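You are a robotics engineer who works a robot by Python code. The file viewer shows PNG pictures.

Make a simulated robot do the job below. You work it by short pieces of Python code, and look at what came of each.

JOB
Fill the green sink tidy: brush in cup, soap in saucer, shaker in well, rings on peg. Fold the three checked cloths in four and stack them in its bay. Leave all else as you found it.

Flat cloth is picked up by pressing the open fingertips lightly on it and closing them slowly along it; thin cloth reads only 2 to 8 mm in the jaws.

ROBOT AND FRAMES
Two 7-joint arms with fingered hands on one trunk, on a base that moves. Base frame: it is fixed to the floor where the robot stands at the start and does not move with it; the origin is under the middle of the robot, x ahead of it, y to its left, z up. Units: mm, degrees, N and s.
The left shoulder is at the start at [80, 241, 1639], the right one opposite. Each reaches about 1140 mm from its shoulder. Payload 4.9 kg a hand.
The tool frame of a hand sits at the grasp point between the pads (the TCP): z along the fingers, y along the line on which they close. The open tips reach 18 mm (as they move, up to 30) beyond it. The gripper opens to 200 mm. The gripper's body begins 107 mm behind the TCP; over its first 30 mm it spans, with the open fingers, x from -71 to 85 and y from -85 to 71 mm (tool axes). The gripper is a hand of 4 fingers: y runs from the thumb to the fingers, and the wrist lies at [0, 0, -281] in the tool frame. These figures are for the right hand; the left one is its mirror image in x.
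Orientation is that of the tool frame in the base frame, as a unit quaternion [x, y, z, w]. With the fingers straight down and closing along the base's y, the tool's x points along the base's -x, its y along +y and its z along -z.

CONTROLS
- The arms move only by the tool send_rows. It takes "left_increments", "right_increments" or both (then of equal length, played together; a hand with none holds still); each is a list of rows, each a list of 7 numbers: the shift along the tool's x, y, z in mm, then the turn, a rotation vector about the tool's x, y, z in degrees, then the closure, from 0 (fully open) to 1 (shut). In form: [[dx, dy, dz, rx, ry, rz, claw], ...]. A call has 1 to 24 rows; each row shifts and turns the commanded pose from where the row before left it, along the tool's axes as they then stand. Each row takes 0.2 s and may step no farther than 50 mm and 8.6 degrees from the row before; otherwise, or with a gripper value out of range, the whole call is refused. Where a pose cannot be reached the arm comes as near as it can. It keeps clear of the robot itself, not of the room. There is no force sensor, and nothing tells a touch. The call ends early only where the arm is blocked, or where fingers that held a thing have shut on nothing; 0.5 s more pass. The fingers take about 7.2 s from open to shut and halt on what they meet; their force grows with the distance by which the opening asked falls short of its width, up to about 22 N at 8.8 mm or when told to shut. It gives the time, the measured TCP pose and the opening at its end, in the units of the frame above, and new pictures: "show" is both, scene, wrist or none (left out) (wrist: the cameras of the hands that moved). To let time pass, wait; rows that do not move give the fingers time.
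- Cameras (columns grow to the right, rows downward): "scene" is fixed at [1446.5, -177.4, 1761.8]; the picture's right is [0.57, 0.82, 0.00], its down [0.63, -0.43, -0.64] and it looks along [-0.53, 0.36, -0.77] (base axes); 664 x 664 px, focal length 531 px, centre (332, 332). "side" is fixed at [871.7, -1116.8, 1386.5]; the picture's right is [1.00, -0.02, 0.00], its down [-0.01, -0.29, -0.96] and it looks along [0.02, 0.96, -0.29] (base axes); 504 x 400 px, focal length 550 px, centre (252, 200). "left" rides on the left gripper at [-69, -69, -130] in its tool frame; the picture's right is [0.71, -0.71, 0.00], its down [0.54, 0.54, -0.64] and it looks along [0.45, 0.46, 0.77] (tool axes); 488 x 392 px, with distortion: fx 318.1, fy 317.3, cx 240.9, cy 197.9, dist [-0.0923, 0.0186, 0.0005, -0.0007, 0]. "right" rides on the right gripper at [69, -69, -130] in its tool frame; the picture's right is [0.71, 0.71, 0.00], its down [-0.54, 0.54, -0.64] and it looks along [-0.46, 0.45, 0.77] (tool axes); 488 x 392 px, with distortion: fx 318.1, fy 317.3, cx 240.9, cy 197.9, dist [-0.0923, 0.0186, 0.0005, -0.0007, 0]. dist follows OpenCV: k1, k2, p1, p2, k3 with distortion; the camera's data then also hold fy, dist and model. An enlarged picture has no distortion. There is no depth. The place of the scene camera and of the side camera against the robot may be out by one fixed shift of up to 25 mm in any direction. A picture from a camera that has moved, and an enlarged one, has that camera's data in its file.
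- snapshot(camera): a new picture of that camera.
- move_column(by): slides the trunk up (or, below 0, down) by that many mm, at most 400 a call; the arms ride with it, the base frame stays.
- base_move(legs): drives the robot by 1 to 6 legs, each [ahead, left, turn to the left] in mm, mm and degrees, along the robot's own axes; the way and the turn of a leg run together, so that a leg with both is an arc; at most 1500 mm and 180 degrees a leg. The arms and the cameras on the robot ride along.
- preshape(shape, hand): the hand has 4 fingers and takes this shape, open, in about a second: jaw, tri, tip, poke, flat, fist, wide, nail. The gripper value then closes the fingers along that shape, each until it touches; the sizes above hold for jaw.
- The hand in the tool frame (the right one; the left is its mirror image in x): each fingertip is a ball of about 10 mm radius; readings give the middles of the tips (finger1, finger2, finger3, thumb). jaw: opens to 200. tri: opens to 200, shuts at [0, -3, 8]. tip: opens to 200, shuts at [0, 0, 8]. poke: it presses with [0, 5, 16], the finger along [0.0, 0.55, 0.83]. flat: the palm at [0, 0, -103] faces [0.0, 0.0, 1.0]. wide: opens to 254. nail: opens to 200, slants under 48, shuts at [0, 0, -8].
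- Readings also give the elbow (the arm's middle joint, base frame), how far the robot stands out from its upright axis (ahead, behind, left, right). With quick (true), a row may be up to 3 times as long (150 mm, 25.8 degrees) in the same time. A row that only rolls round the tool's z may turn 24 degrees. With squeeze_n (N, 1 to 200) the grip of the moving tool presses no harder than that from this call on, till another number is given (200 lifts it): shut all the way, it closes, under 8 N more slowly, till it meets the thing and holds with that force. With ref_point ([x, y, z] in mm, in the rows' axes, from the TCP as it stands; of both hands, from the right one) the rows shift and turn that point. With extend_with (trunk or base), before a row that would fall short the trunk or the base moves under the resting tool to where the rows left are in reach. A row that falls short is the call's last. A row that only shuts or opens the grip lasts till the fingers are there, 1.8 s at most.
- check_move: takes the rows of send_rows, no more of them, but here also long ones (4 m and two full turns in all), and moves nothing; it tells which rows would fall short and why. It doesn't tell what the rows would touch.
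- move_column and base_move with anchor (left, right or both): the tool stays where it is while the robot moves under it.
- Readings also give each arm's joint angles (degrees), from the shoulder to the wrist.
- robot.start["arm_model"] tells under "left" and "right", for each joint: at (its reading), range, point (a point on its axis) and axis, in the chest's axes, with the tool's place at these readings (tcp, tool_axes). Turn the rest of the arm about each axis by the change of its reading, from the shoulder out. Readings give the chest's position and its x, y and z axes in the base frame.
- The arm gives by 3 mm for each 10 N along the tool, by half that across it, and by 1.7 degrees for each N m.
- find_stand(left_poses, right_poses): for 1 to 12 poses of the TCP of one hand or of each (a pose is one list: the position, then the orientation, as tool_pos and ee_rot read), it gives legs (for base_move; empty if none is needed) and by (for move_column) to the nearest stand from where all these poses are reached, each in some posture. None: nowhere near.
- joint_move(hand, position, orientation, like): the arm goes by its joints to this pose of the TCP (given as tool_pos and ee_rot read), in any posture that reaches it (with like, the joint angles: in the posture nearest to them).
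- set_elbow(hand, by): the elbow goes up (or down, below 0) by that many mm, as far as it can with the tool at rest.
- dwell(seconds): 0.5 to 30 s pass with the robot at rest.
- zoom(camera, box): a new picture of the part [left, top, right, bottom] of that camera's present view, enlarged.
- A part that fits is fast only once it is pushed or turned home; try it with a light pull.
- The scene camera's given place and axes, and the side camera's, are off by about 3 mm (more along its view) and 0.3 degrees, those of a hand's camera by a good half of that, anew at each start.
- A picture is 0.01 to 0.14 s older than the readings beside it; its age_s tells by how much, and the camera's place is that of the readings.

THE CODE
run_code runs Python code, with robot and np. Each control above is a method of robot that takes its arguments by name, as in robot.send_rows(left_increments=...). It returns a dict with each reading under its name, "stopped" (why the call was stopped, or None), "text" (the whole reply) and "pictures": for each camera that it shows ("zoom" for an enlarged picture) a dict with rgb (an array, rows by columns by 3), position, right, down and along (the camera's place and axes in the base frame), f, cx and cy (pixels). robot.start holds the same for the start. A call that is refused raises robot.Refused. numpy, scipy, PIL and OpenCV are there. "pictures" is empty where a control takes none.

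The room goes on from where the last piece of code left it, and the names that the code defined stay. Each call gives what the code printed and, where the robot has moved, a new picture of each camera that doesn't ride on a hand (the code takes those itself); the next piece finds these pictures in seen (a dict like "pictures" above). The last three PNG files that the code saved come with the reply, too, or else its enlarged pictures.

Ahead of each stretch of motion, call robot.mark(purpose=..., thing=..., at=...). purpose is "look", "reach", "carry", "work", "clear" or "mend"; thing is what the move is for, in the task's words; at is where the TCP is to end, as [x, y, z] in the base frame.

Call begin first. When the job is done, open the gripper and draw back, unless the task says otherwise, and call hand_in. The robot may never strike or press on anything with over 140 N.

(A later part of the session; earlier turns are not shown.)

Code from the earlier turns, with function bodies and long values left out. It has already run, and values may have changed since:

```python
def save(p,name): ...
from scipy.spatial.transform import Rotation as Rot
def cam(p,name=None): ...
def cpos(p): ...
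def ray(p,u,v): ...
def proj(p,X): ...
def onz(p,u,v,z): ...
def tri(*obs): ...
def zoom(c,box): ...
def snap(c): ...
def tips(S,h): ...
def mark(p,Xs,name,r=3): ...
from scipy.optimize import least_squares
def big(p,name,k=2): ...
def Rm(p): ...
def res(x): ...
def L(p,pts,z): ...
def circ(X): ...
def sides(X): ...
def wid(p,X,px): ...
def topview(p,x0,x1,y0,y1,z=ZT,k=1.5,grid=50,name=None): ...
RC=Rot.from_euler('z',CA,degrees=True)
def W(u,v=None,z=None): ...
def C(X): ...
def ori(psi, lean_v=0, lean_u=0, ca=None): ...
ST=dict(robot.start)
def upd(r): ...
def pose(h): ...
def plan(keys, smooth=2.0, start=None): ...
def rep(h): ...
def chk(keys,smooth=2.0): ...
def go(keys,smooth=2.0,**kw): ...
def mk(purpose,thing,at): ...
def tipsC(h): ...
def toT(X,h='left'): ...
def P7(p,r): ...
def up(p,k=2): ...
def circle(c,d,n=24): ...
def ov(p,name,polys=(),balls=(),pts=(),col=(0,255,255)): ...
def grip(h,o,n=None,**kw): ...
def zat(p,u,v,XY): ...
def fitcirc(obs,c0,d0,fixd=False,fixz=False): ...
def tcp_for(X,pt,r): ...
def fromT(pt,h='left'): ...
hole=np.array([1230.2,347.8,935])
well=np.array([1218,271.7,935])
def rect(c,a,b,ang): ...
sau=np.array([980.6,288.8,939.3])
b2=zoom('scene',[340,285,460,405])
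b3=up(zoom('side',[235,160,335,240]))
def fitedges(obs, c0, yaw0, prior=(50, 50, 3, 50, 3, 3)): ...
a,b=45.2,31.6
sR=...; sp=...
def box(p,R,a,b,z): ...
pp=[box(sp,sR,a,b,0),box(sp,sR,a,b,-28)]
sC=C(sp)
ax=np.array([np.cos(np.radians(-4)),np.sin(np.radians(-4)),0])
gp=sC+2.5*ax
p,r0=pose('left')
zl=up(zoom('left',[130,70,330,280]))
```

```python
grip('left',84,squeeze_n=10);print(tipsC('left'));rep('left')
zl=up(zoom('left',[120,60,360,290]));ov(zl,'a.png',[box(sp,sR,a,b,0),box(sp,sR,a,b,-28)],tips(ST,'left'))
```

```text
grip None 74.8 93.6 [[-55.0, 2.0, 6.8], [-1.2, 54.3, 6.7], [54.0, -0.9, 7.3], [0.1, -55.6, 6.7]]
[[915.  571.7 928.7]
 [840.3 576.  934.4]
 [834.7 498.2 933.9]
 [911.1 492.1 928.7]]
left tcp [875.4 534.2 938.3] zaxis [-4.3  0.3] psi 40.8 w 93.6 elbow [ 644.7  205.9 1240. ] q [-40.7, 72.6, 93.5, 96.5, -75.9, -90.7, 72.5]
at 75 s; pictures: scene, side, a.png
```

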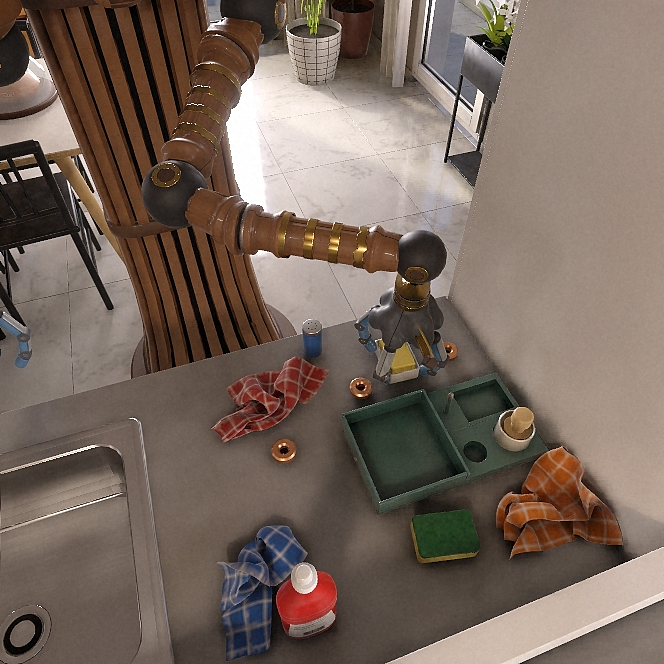

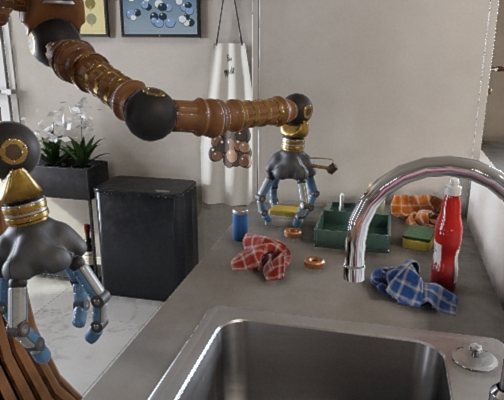

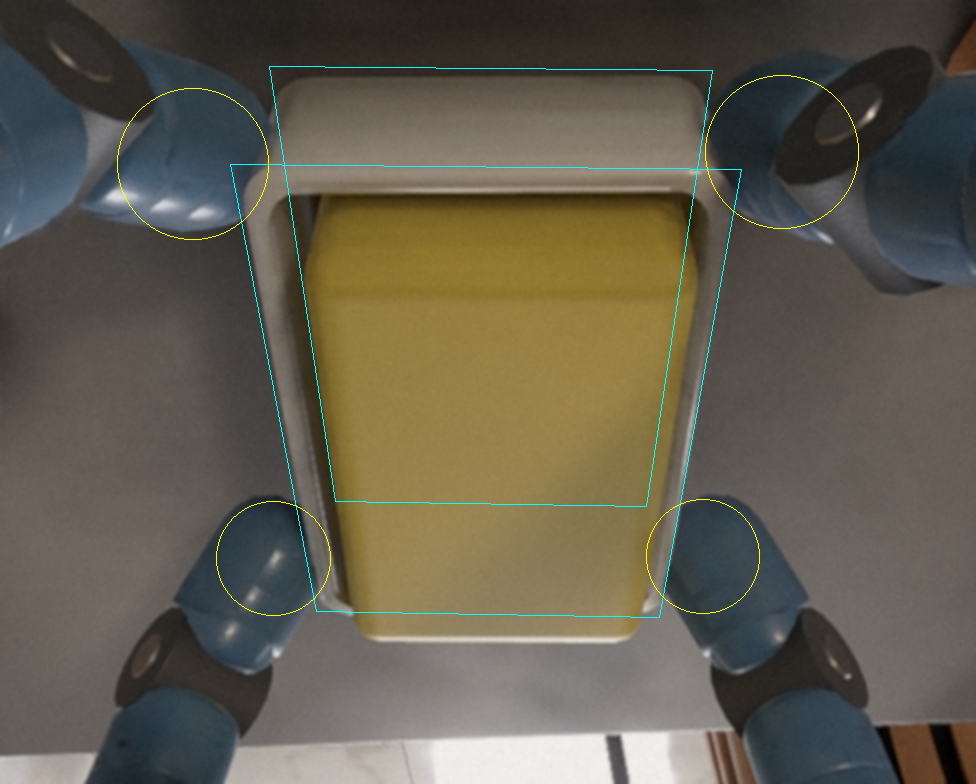

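```python
sp,sR=fitedges([(zl,[-a,b,-.5],[a,b,-.5],[(246,215),(283,420),(315,590)]),(zl,[-a,-b,-.5],[a,-b,-.5],[(728,215),(692,430),(665,590)]),
 (zl,[a-3.3,-b,0],[a-3.3,b,0],[(300,194),(490,193),(675,192)]),(zl,[a,-b,-27],[a,b,-27],[(320,77),(490,77),(670,77)]),(zl,[-a,-b,-.5],[-a,b,-.5],[(350,616),(645,613)])],sp,-4,prior=(50,50,1,50,1,1))
p,r0=pose('left');sT=toT(sp);sRT=r0.inv()*sR
def hold_at(X,yaw,pt=None,RT=None):
    Rw=RC*Rot.from_euler('z',yaw,degrees=True);r=Rw*sRT.inv();return (np.array(X)-r.apply(sT),r,None)
rec=np.array([1149.2,357.7,935]);recC=C(rec);print(recC)
mk('carry','saucer with the soap',W(1017,641,955))
keys=[{'left':(p+[0,0,28],r0,None),'v':15},{'left':hold_at(W(895,590,990),-90.1),'v':35},{'left':hold_at(W(950,634,994),-90.1),'v':30},{'left':hold_at(W(recC[0]-2,recC[1]-2,992),-90.1),'v':25},{'left':hold_at(W(recC[0],recC[1]-0.5,972),-90.1),'v':12}]
chk(keys);go(keys)
p,r0=pose('left');sp2=fromT(sT);sR2=r0*sRT;print(C(sp2))
polys=[rect(rec,67,93.2,-0.1),box(sp2,sR2,a,b,0),box(sp2,sR2,a,b,-28)]
zl=up(zoom('left',[120,40,360,290]));ov(zl,'a.png',polys);b2=zoom('scene',[425,330,555,460]);ov(b2,'b.png',polys,tips(ST,'left'));save(zl,'c.png')
```

```text
fit [872.1 534.5 939.5] [-3.8  0.2  0.1] [-0.2 -0.   0.   0.2  0.1 -0.1  0.   0.   0.  -0.1  0.   0.1  0.1 -0.2]
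[1017.5  642.9  935. ]
rows 22
every row is in reach
left fingertips at the last pose, as now bent (base frame): [[1177.0, 309.0, 962.0], [1196.0, 382.0, 967.0], [1121.0, 402.0, 968.0], [1100.0, 328.0, 962.0]]
rows 22 t 79.6
left tcp [1017.3  639.8  971.6] zaxis [-0.1  4.4] psi -45.5 w 93.2 elbow [ 705.4  346.4 1245. ] q [-20.1, 71.9, 78.8, 67.5, -71.8, -89.8, -2.5]
[1017.4  643.1  972.8]
at 80 s; pictures: scene, side, a.png, b.png, c.png
```

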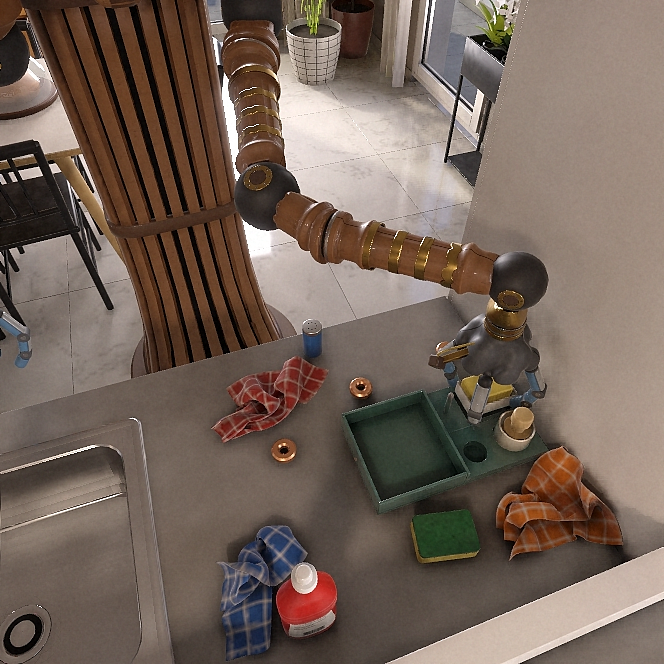

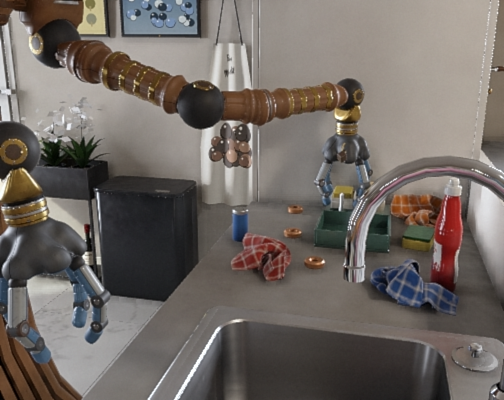

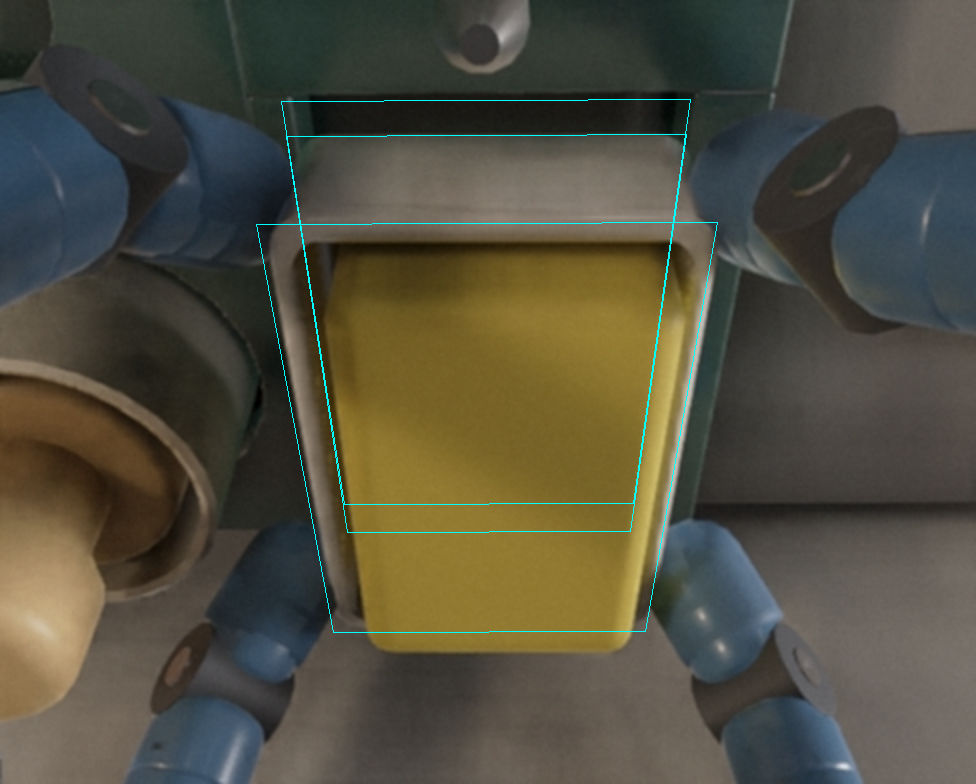

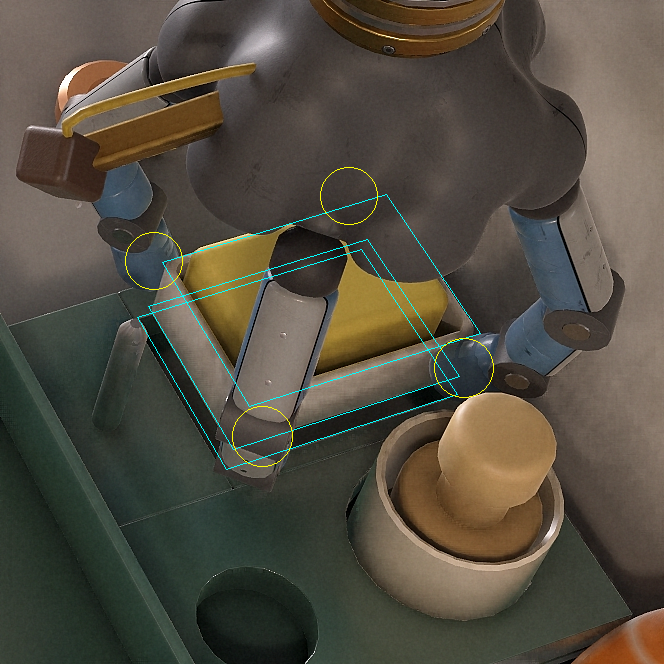

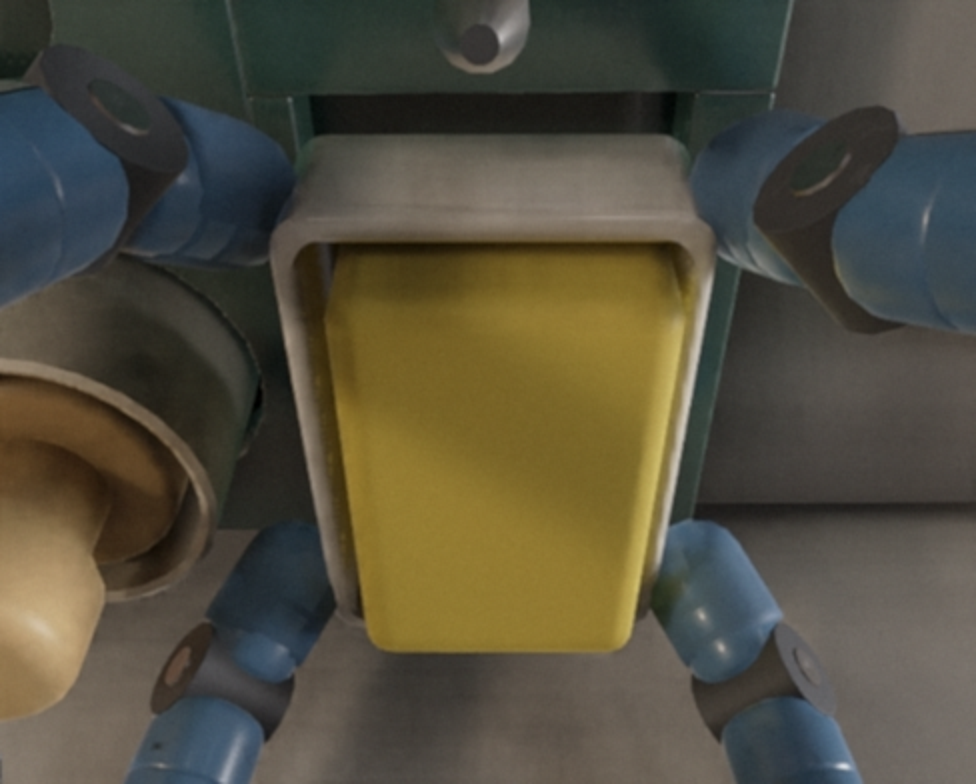

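```python
p,r0=pose('left');q=p+W(-0.3,-0.9,0)
go([{'left':(q+[0,0,-4],r0,None),'v':4},{'left':(q+[0,0,-14.5],r0,None),'v':5}],smooth=1.5)
print(tipsC('left'),C(fromT(sT)))
zl=up(zoom('left',[120,40,360,290]));save(zl,'a.png')
```

```text
rows 5 t 80.9
left tcp [1017.   638.4  957.2] zaxis [0.  4.4] psi -45.5 w 93.2 elbow [ 704.4  346.1 1241. ] q [-20.2, 71.4, 80.1, 67.1, -71.9, -88.4, -2.2]
[[1055.4  600.   947.6]
 [1056.7  677.2  952.8]
 [ 978.7  677.2  952.8]
 [ 977.4  599.7  946.2]] [1017.1  641.7  958.4]
at 81 s; pictures: scene, side, a.png
```

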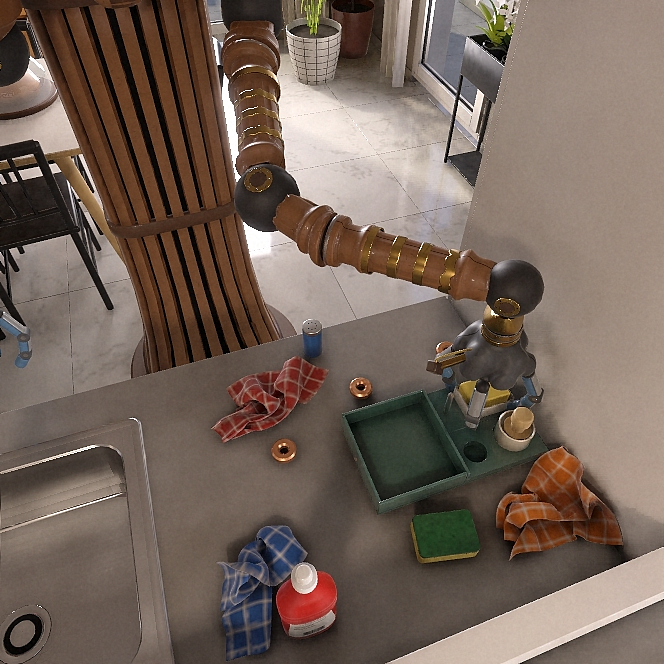

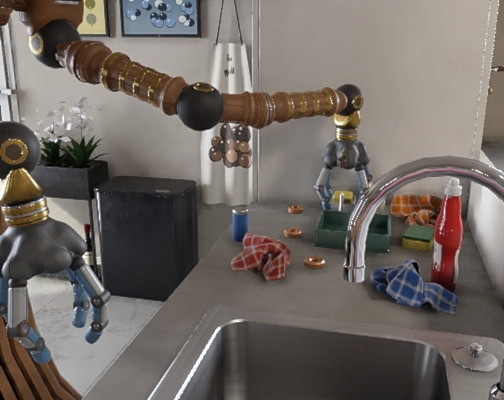

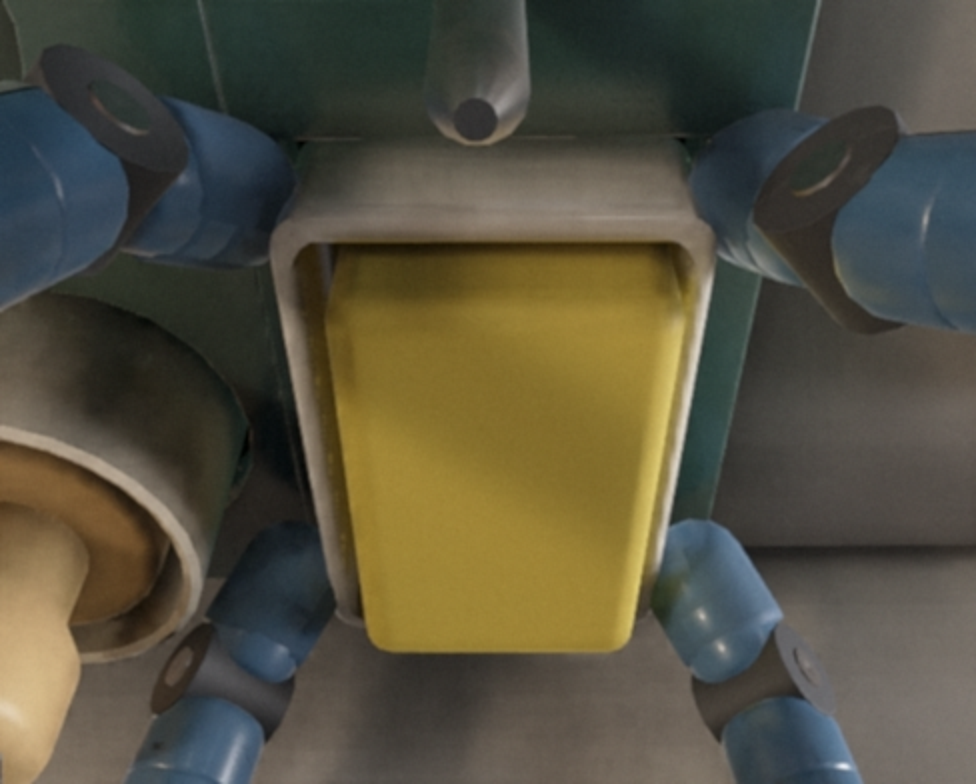

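```python
p,r0=pose('left')
mk('clear','saucer with the soap',p+[0,0,75])
go([{'left':(p,r0,103),'n':4},{'left':(p+W(-1,-1,30),r0,103),'v':15},{'left':(p+W(-6,-5,78),r0,100),'v':30}],smooth=1.5,squeeze_n=200)
sh=np.array([860.7,169.2,990]);shC=C(sh);print(shC)
rs=ori(-45,0,5)
mk('reach','shaker',W(shC[0],shC[1],983))
keys=[{'left':(W(930,560,1055),ori(-45,2,2),85)},{'left':(W(shC[0]+5,shC[1]+8,1045),rs,62)},{'left':(W(shC[0]-0.6,shC[1],1022),rs,60),'v':20}]
go(keys)
polys=[circle(sh+[0,0,-1.5],37.6),circle(sh+[0,0,-78],37.2)]
ov(up(snap('left')),'a.png',polys);save(zoom('scene',[425,355,555,485]),'b.png')
```

```text
rows 10 t 83.8
left tcp [1011.   634.3 1035.7] zaxis [0.1 4.5] psi -45.5 w 101.0 elbow [ 710.5  331.2 1275. ] q [-21.8, 75.9, 77.3, 71.9, -75.1, -94.0, -5.0]
[787.6 386.2 990. ]
rows 11 t 86.3
left tcp [ 786.8  385.5 1022.8] zaxis [ 4.6 -0.1] psi -45.0 w 60.1 elbow [ 505.1   70.1 1246. ] q [-67.0, 73.1, 89.8, 123.0, -71.7, -96.9, -11.3]
at 86 s; pictures: scene, side, a.png, b.png
```

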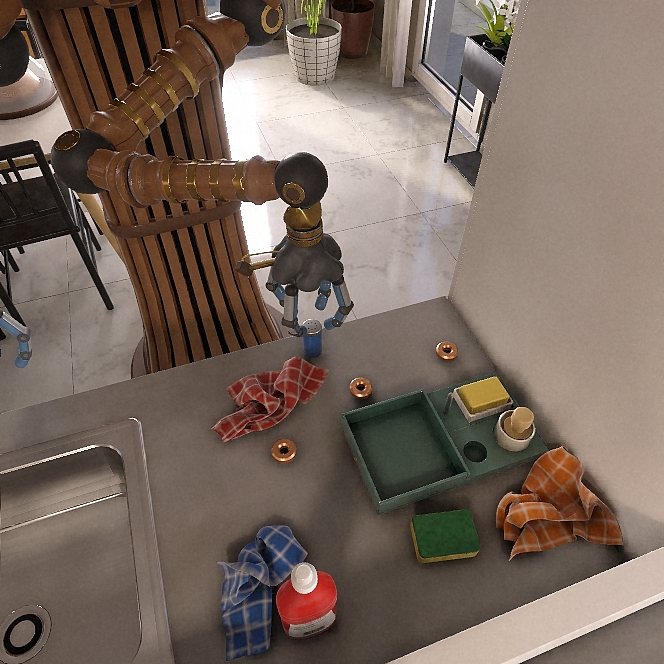

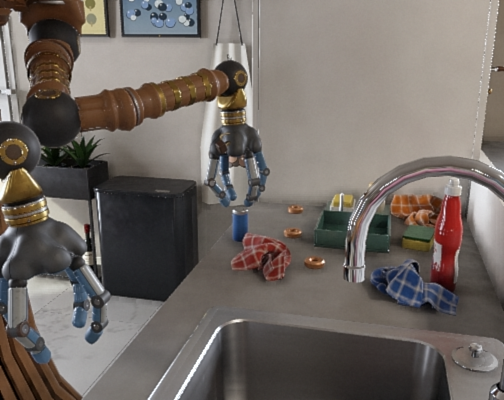

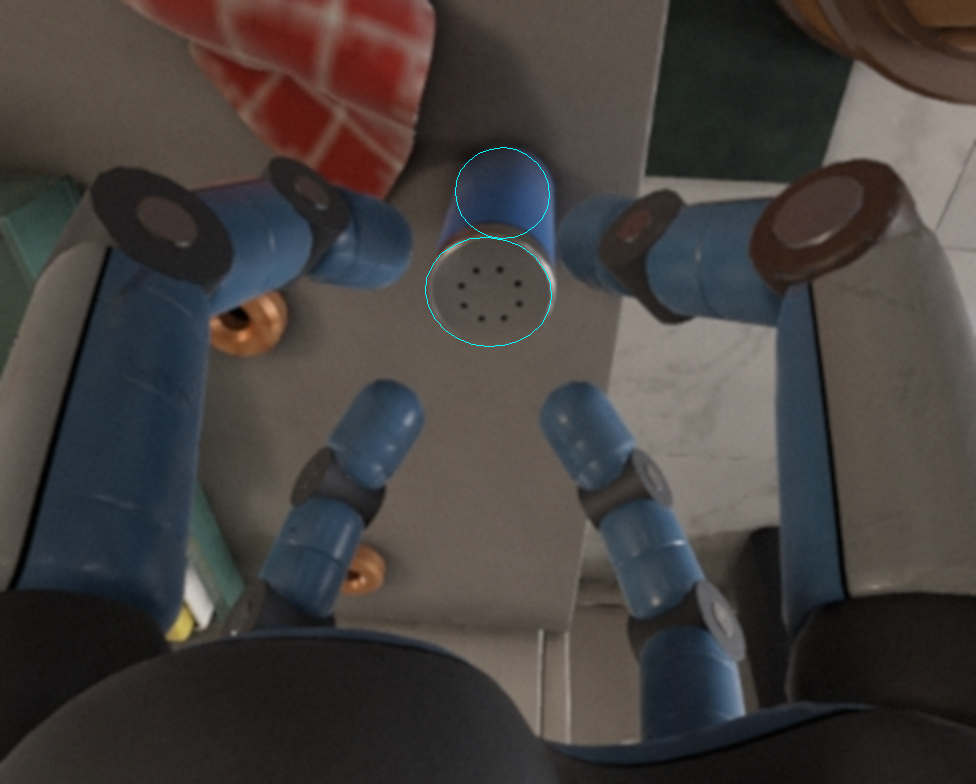

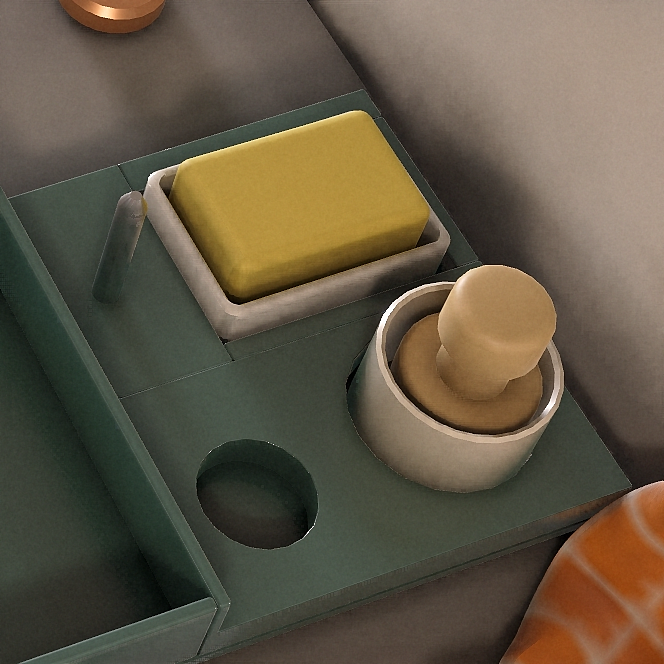

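```python
sb=zoom('scene',[425,355,555,485]);ov(sb,'c.png',[rect(rec+[0,0,12.3],63.4,90.5,-0.1),circle(hole+[0,0,33.6],61.4)])
go([{'left':(W(shC[0]-1.2,shC[1],979),rs,54),'v':15}])
grip('left',27);print(tipsC('left'))
p,r0=pose('left');shb=toT(np.array([*W(shC[0]-0.7,shC[1],0)[:2],911]));print(shb)
wC=C(well);print(wC)
mk('carry','shaker',W(wC[0],wC[1],988))
keys=[{'left':(p+[0,0,40],r0,None),'v':25},{'left':(tcp_for(W(960,440,985),shb,r0),r0,None)},{'left':(tcp_for(W(wC[0]-3,wC[1]-12,980),shb,r0),r0,None),'v':40},{'left':(tcp_for(W(wC[0]-0.5,wC[1],948),shb,r0),r0,None),'v':15}]
chk(keys+[{'left':(tcp_for(W(wC[0],wC[1],919),shb,r0),r0,None),'v':15}]);go(keys)
print(C(fromT(shb)))
polys=[circle(well,41),circle(fromT(shb),37.2),circle(fromT(shb)+[0,0,77.5],37.6)]
b1=up(zoom('left',[150,40,340,260]));b2=zoom('scene',[425,380,535,490])
ov(b1,'a.png',polys);ov(b2,'b.png',polys)
```

```text
rows 5 t 87.7
left tcp [786.6 385.8 979.2] zaxis [ 5. -0.] psi -45.0 w 53.4 elbow [ 495.5   74.8 1221. ] q [-67.8, 70.2, 94.1, 121.9, -66.6, -94.4, -10.2]
grip None 88.8 37.8 [[-25.2, 0.0, 6.8], [0.0, 24.8, 6.5], [25.9, 0.5, 6.9], [0.3, -26.5, 7.1]]
[[805.  368.  973.8]
 [804.7 403.4 974. ]
 [769.4 404.5 970.6]
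 [768.4 367.3 970.3]]
[ 4.3 -3.7 67.8]
[1106.2  577.7  935. ]
rows 17
every row is in reach
left fingertips at the last pose, as now bent (base frame): [[1231.0, 251.0, 983.0], [1240.0, 285.0, 984.0], [1205.0, 295.0, 979.0], [1196.0, 259.0, 979.0]]
rows 15 t 92.3
left tcp [1104.7  578.4 1017.2] zaxis [ 5. -0.] psi -45.0 w 37.1 elbow [ 723.5  367.8 1303. ] q [-16.7, 79.9, 81.5, 52.5, -73.5, -86.6, 7.9]
[1105.   578.8  949.2]
at 92 s; pictures: scene, side, c.png, a.png, b.png
```

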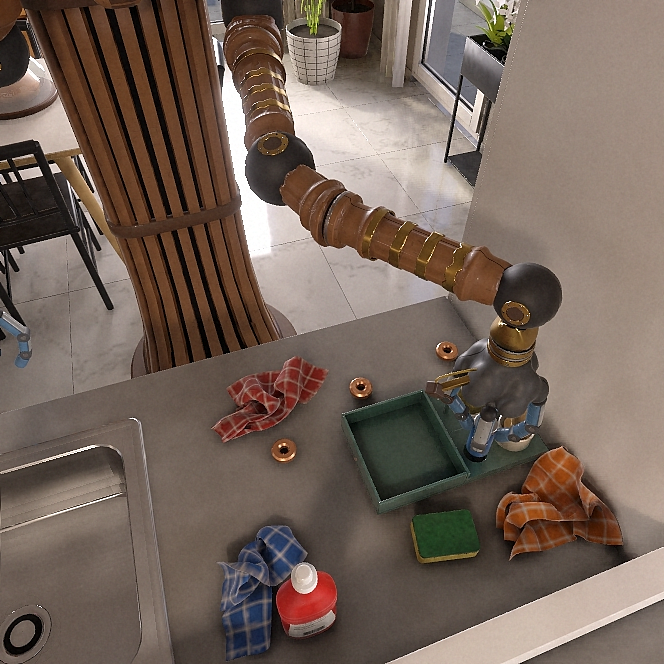

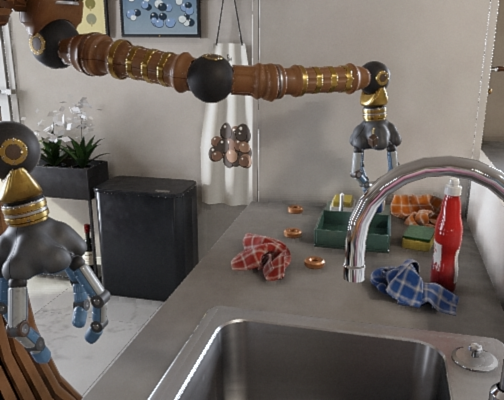

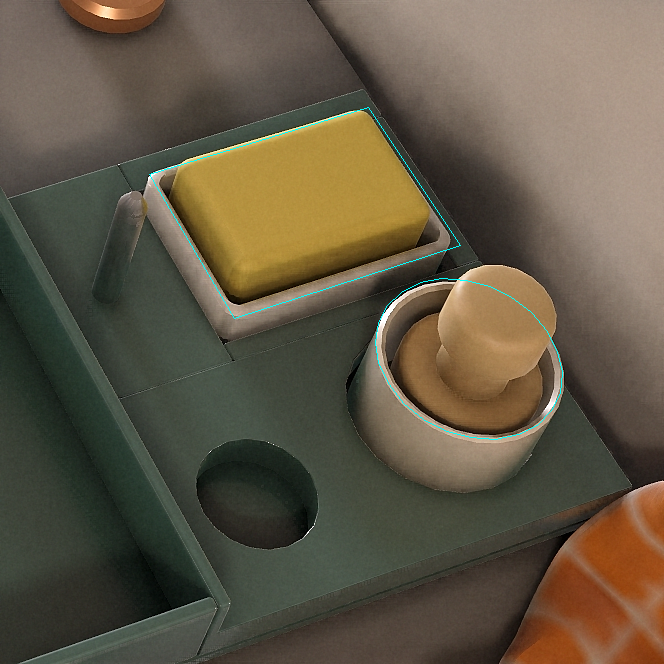

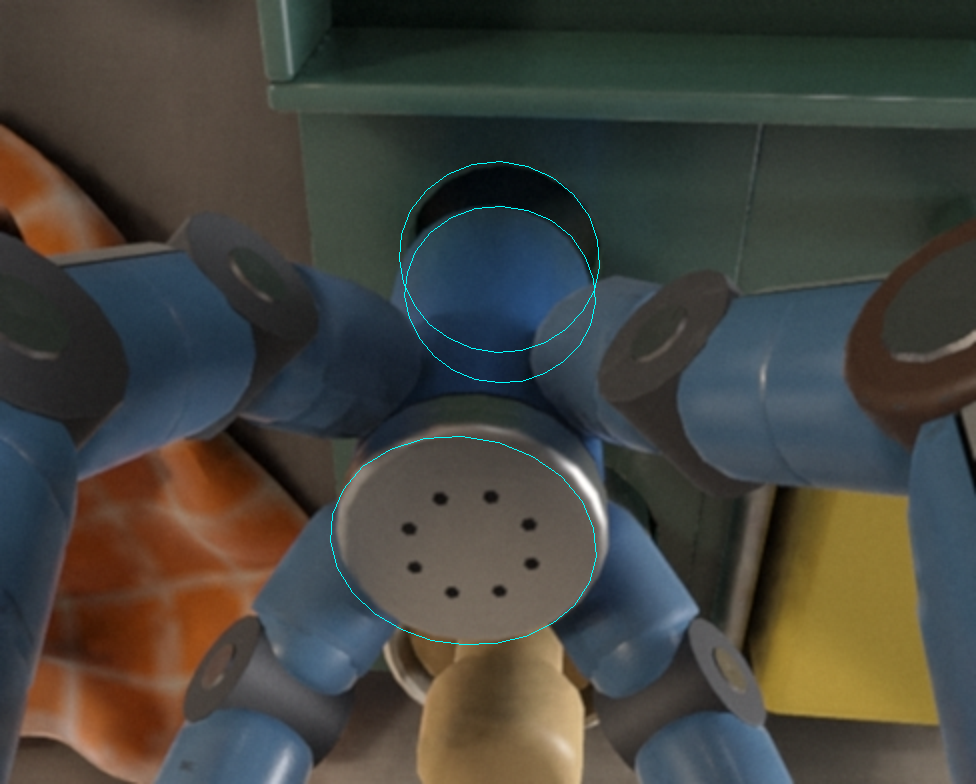

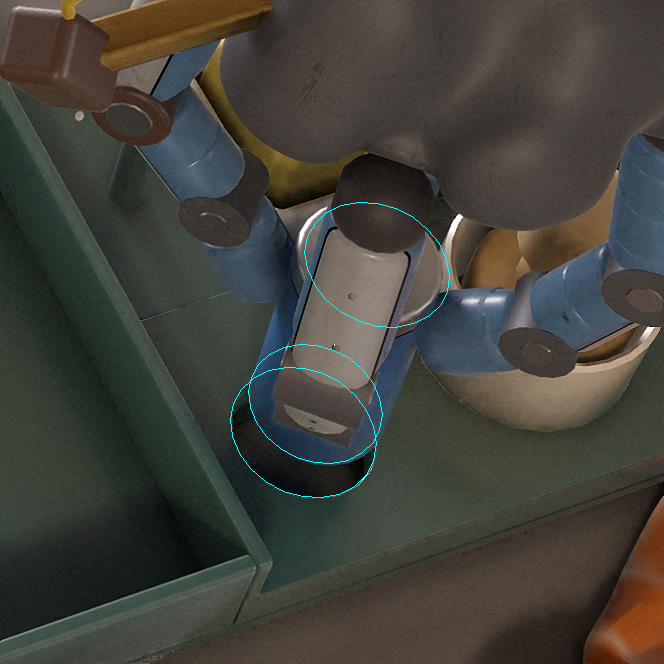

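```python
p,r0=pose('left');q=p+W(-0.4,-1.0,0)
go([{'left':(q+[0,0,-6],r0,None),'v':6},{'left':(q+[0,0,-29],r0,None),'v':8}])
b1=up(zoom('left',[150,40,340,260]));ov(b1,'a.png',[circle(well,41),circle(fromT(shb)+[0,0,77.5],37.6)])
p,r0=pose('left')
mk('clear','shaker',p+[0,0,55])
go([{'left':(p,r0,52)},{'left':(p+[0,0,55],r0,56),'v':25}],smooth=1.5)
save(zoom('scene',[425,355,555,485]),'b.png')
```

```text
rows 6 t 93.7
left tcp [1105.   577.9  988.3] zaxis [ 5. -0.] psi -45.0 w 37.4 elbow [ 721.5  371.4 1287. ] q [-16.3, 77.9, 81.7, 51.3, -72.1, -84.8, 8.5]
rows 9 t 96.5
left tcp [1104.6  577.9 1043.5] zaxis [ 5. -0.] psi -45.0 w 55.4 elbow [ 725.5  364.2 1317. ] q [-17.2, 81.5, 81.0, 53.6, -74.4, -88.3, 7.4]
at 97 s; pictures: scene, side, a.png, b.png
```

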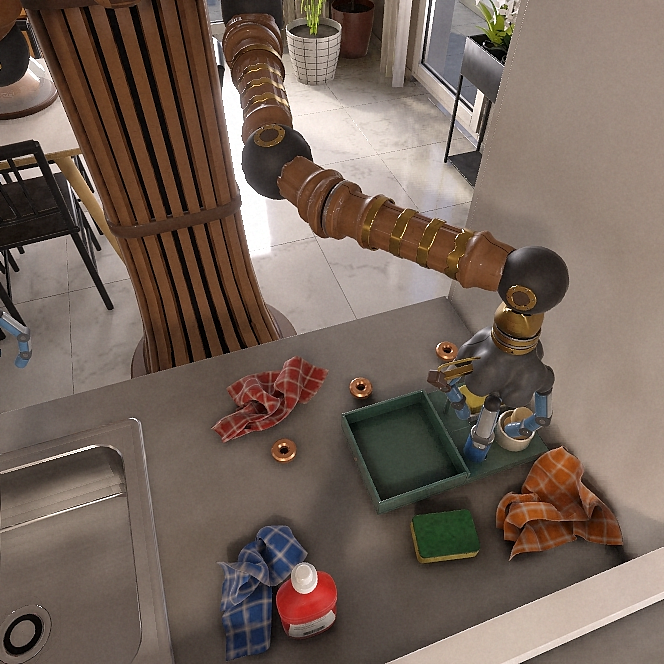

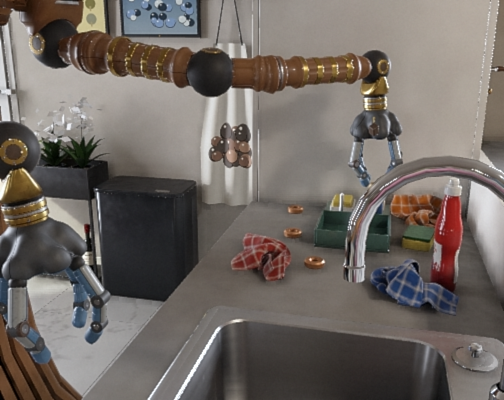

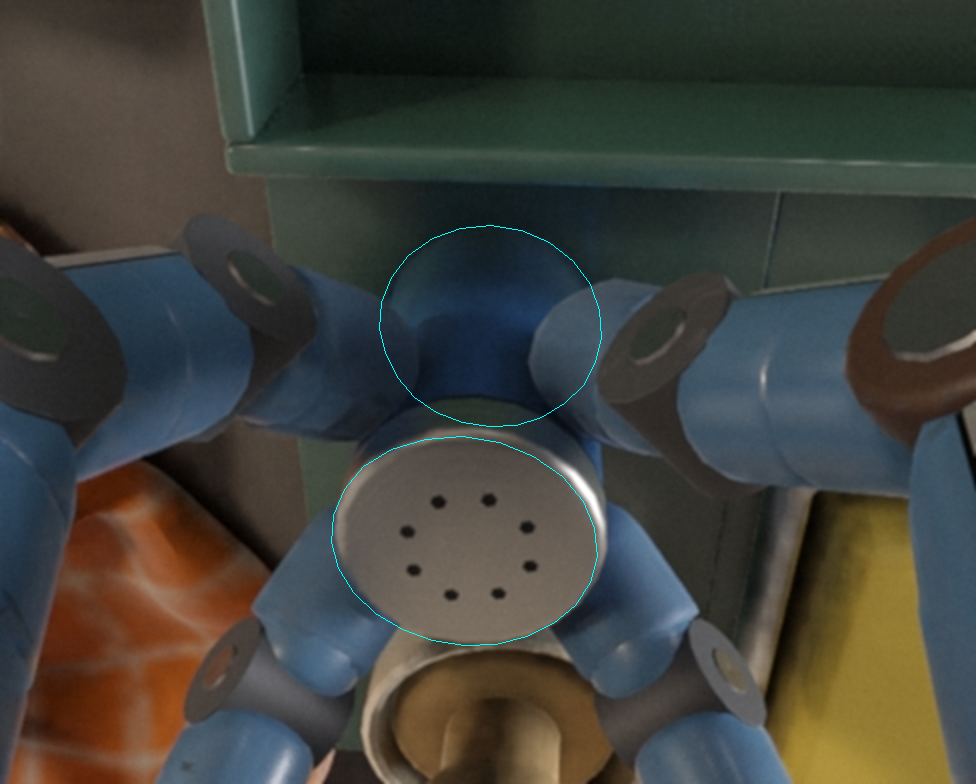

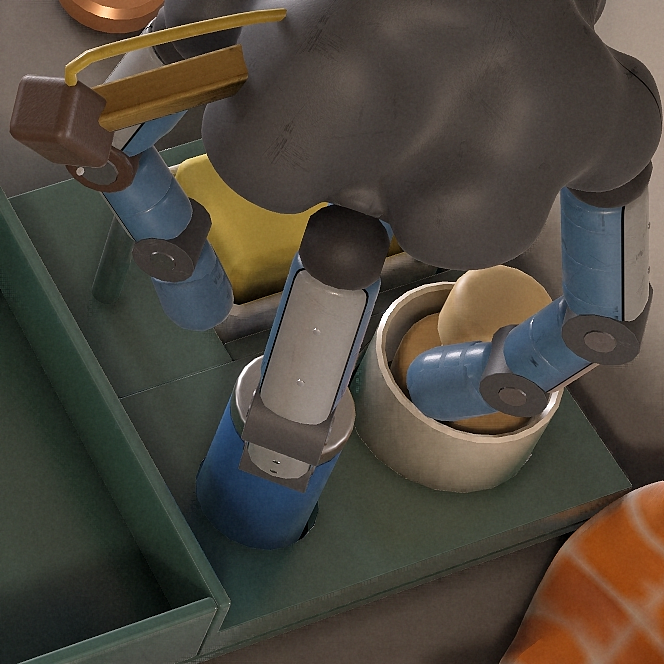

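```python
rings={'C':np.array([1018.1,390.8,925]),'B':np.array([992.3,193.4,925]),'A':np.array([1022.9,3.5,925])}
rC=C(rings['C']);print(rC)
rr=ori(-45,1.5,0)
mk('reach','ring',W(rC[0],rC[1],930))
go([{'left':(W(960,610,1040),rr,58)},{'left':(W(rC[0]+4,rC[1]-4,1000),rr,58),'v':35},{'left':(W(rC[0]-0.8,rC[1]-1,960),rr,58),'v':20}])
def ringpolys(c): return [circle(c,37.5),circle(c+[0,0,-3],43.6),circle(c,21)]
ov(up(zoom('left',[150,40,340,260])),'a.png',ringpolys(rings['C']),tips(ST,'left'))
```

```text
[882.3 641.  925. ]
rows 10 t 98.8
left tcp [881.3 639.1 959. ] zaxis [0.2 1.6] psi -45.0 w 58.1 elbow [ 676.   274.3 1226. ] q [-30.8, 70.2, 88.1, 96.0, -70.8, -92.4, -21.2]
at 99 s; pictures: scene, side, a.png
```

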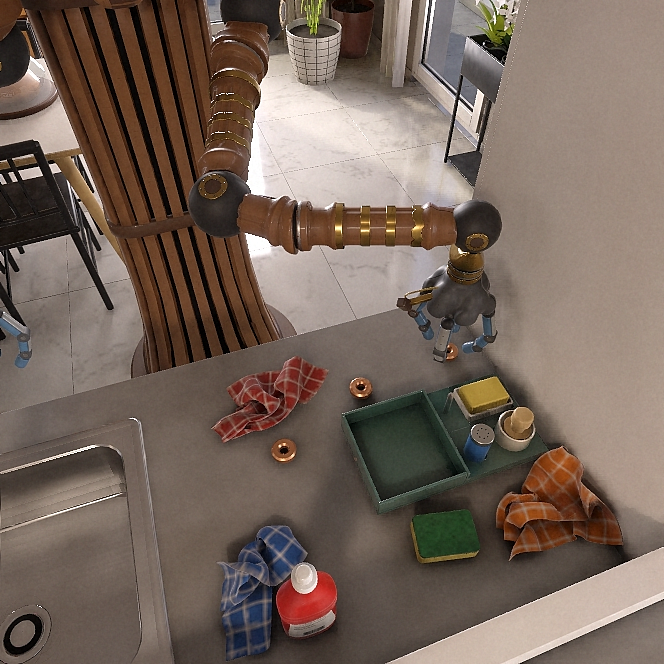

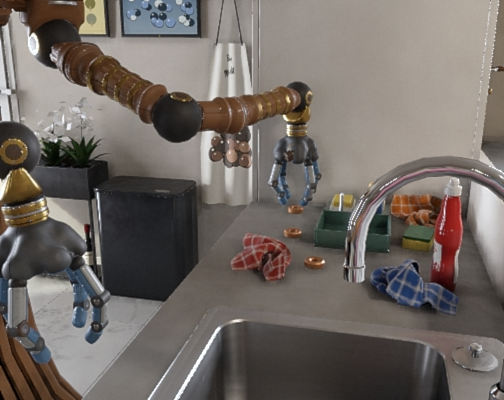

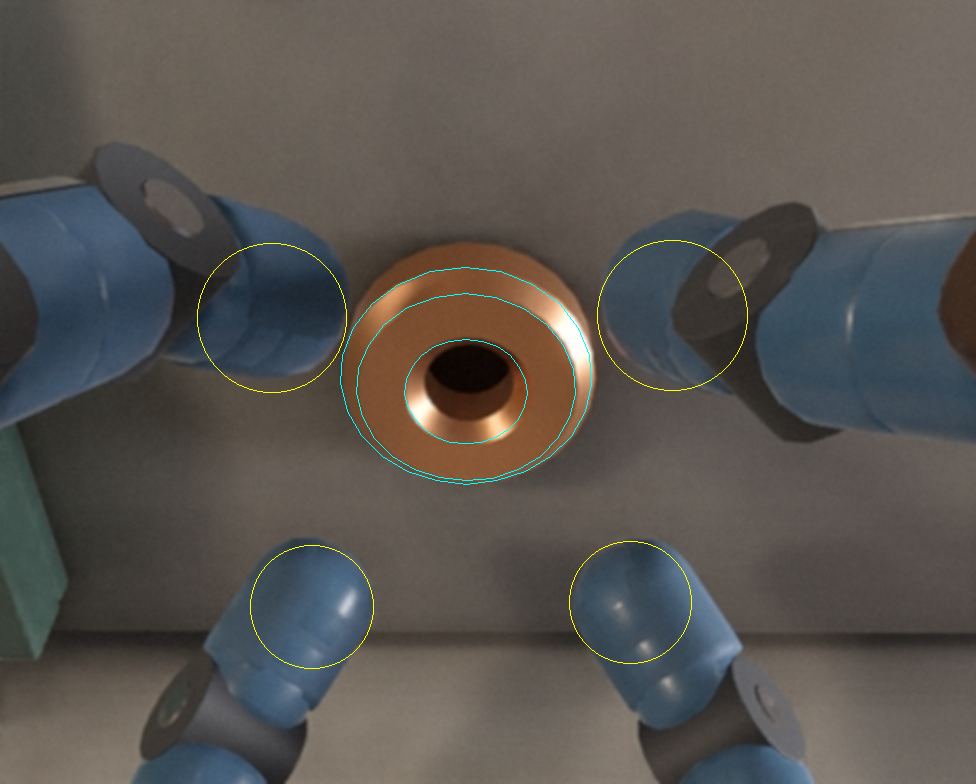

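```python
go([{'left':(W(rC[0]-0.6,rC[1]-0.8,930.5),rr,56),'v':10}]);print(tipsC('left'))
grip('left',35);print(tipsC('left'));rep('left')
ov(up(zoom('left',[150,40,340,260])),'a.png',ringpolys(rings['C']));save(up(zoom('side',[262,175,332,230])),'b.png')
```

```text
rows 5 t 100.2
left tcp [880.9 640.1 930.6] zaxis [-0.   1.2] psi -45.0 w 56.9 elbow [ 671.6  279.3 1211. ] q [-30.4, 68.4, 89.5, 94.3, -68.9, -91.1, -20.3]
[[908.3 613.8 921.7]
 [907.6 666.8 923.5]
 [853.9 666.6 922.5]
 [855.2 613.8 922.5]]
grip None 101.7 46.8 [[-27.1, -0.3, 4.8], [0.2, 26.0, 4.8], [26.9, -0.3, 5.4], [0.4, -28.3, 5.1]]
[[899.9 620.7 925.5]
 [899.2 658.5 926.3]
 [861.8 658.8 925.7]
 [860.7 620.3 925.2]]
left tcp [881.  639.9 930.7] zaxis [-0.   1.2] psi -45.0 w 46.8 elbow [ 671.8  278.4 1211. ] q [-30.4, 68.4, 89.5, 94.3, -68.9, -91.1, -20.3]
at 102 s; pictures: scene, side, a.png, b.png
```

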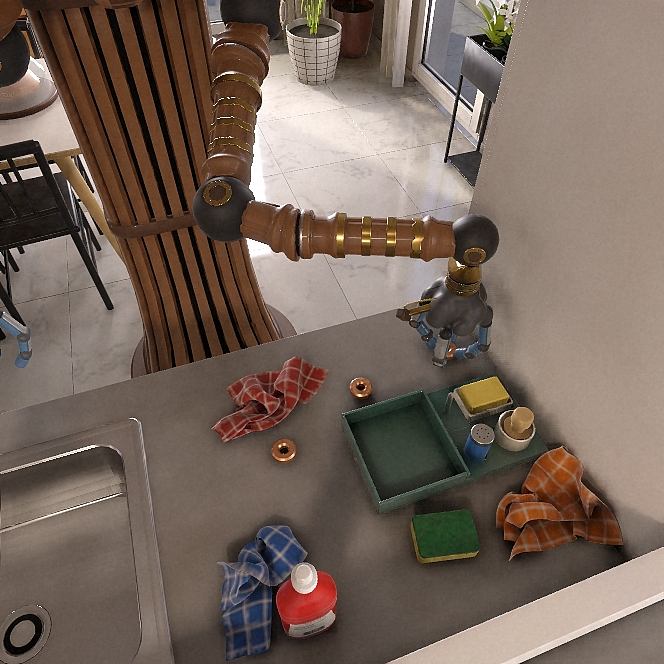

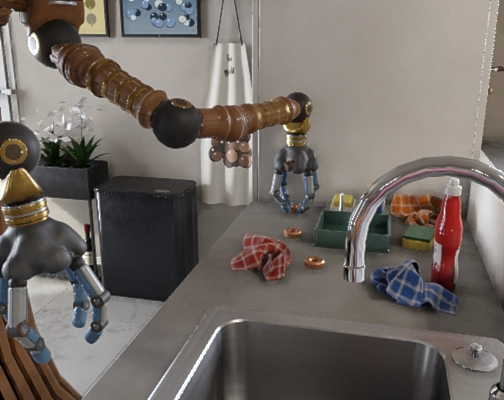

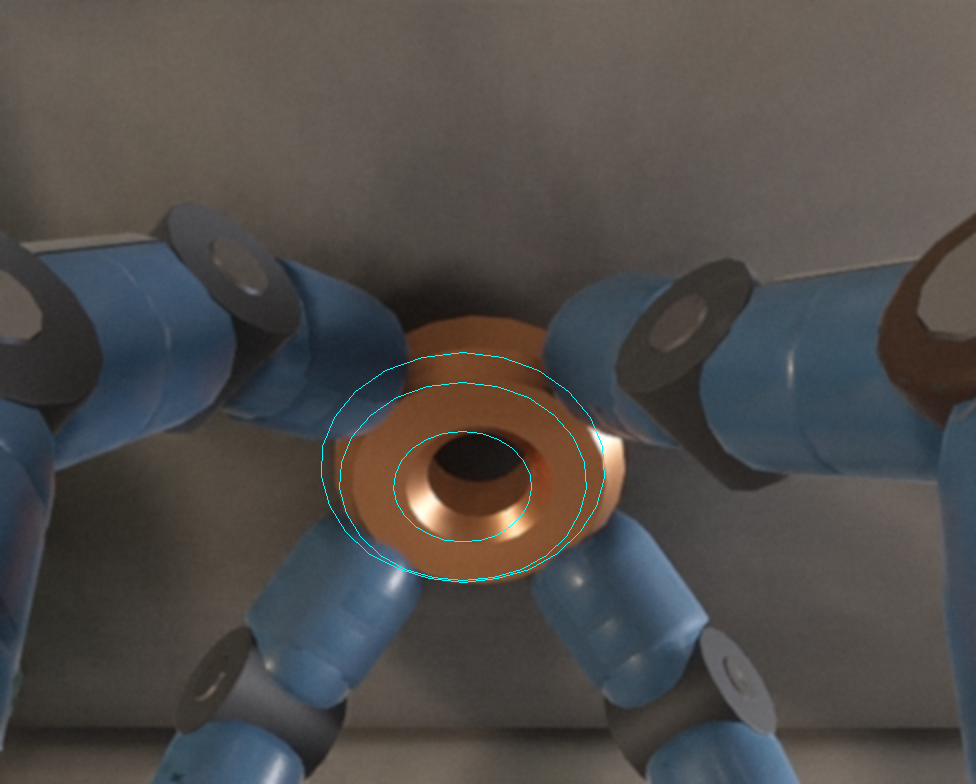

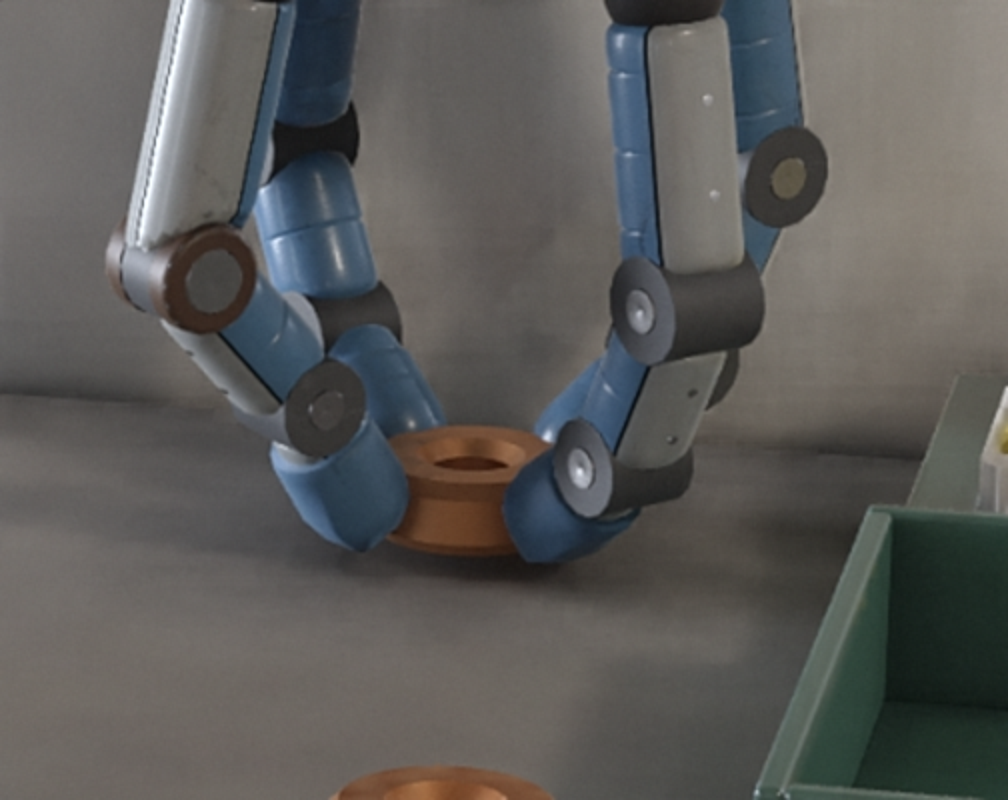

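```python
p,r0=pose('left');rT=toT(W(880.2,640.0,926.5));print(rT)
peg=np.array([1129.5,283.2,996.2]);pC=C(peg);print(pC)
rp=ori(-45,1.2,0)
mk('carry','ring',W(pC[0],pC[1],978))
go([{'left':(p+W(0,-2,25),r0,None),'v':15},{'left':(tcp_for(W(935,595,1015),rT,rp),rp,None),'v':40},{'left':(tcp_for(W(pC[0]-5,pC[1]+1,1028),rT,rp),rp,None),'v':35},{'left':(tcp_for(W(pC[0]-0.8,pC[1],1020),rT,rp),rp,None),'v':10}])
print(C(fromT(rT)))
polys=ringpolys(fromT(rT))+[circle(peg,4),circle(peg+[0,0,-6],9.8),circle(peg+[0,0,-61],9.8)]
b1=up(zoom('left',[170,70,320,230]));b2=zoom('scene',[405,340,515,450]);b3=up(zoom('side',[305,160,385,225]))
ov(b1,'a.png',polys);ov(b2,'b.png',polys);ov(b3,'c.png',polys)
```

```text
[ 0.6 -0.6  4.2]
[1017.7  565.9  996.2]
rows 10 t 104.0
left tcp [1018.   565.6 1024.4] zaxis [-0.1  1.2] psi -44.9 w 46.8 elbow [ 701.6  294.6 1287. ] q [-26.7, 77.8, 81.9, 72.3, -76.6, -93.1, -1.2]
[1017.2  565.7 1020.2]
at 104 s; pictures: scene, side, a.png, b.png, c.png
```

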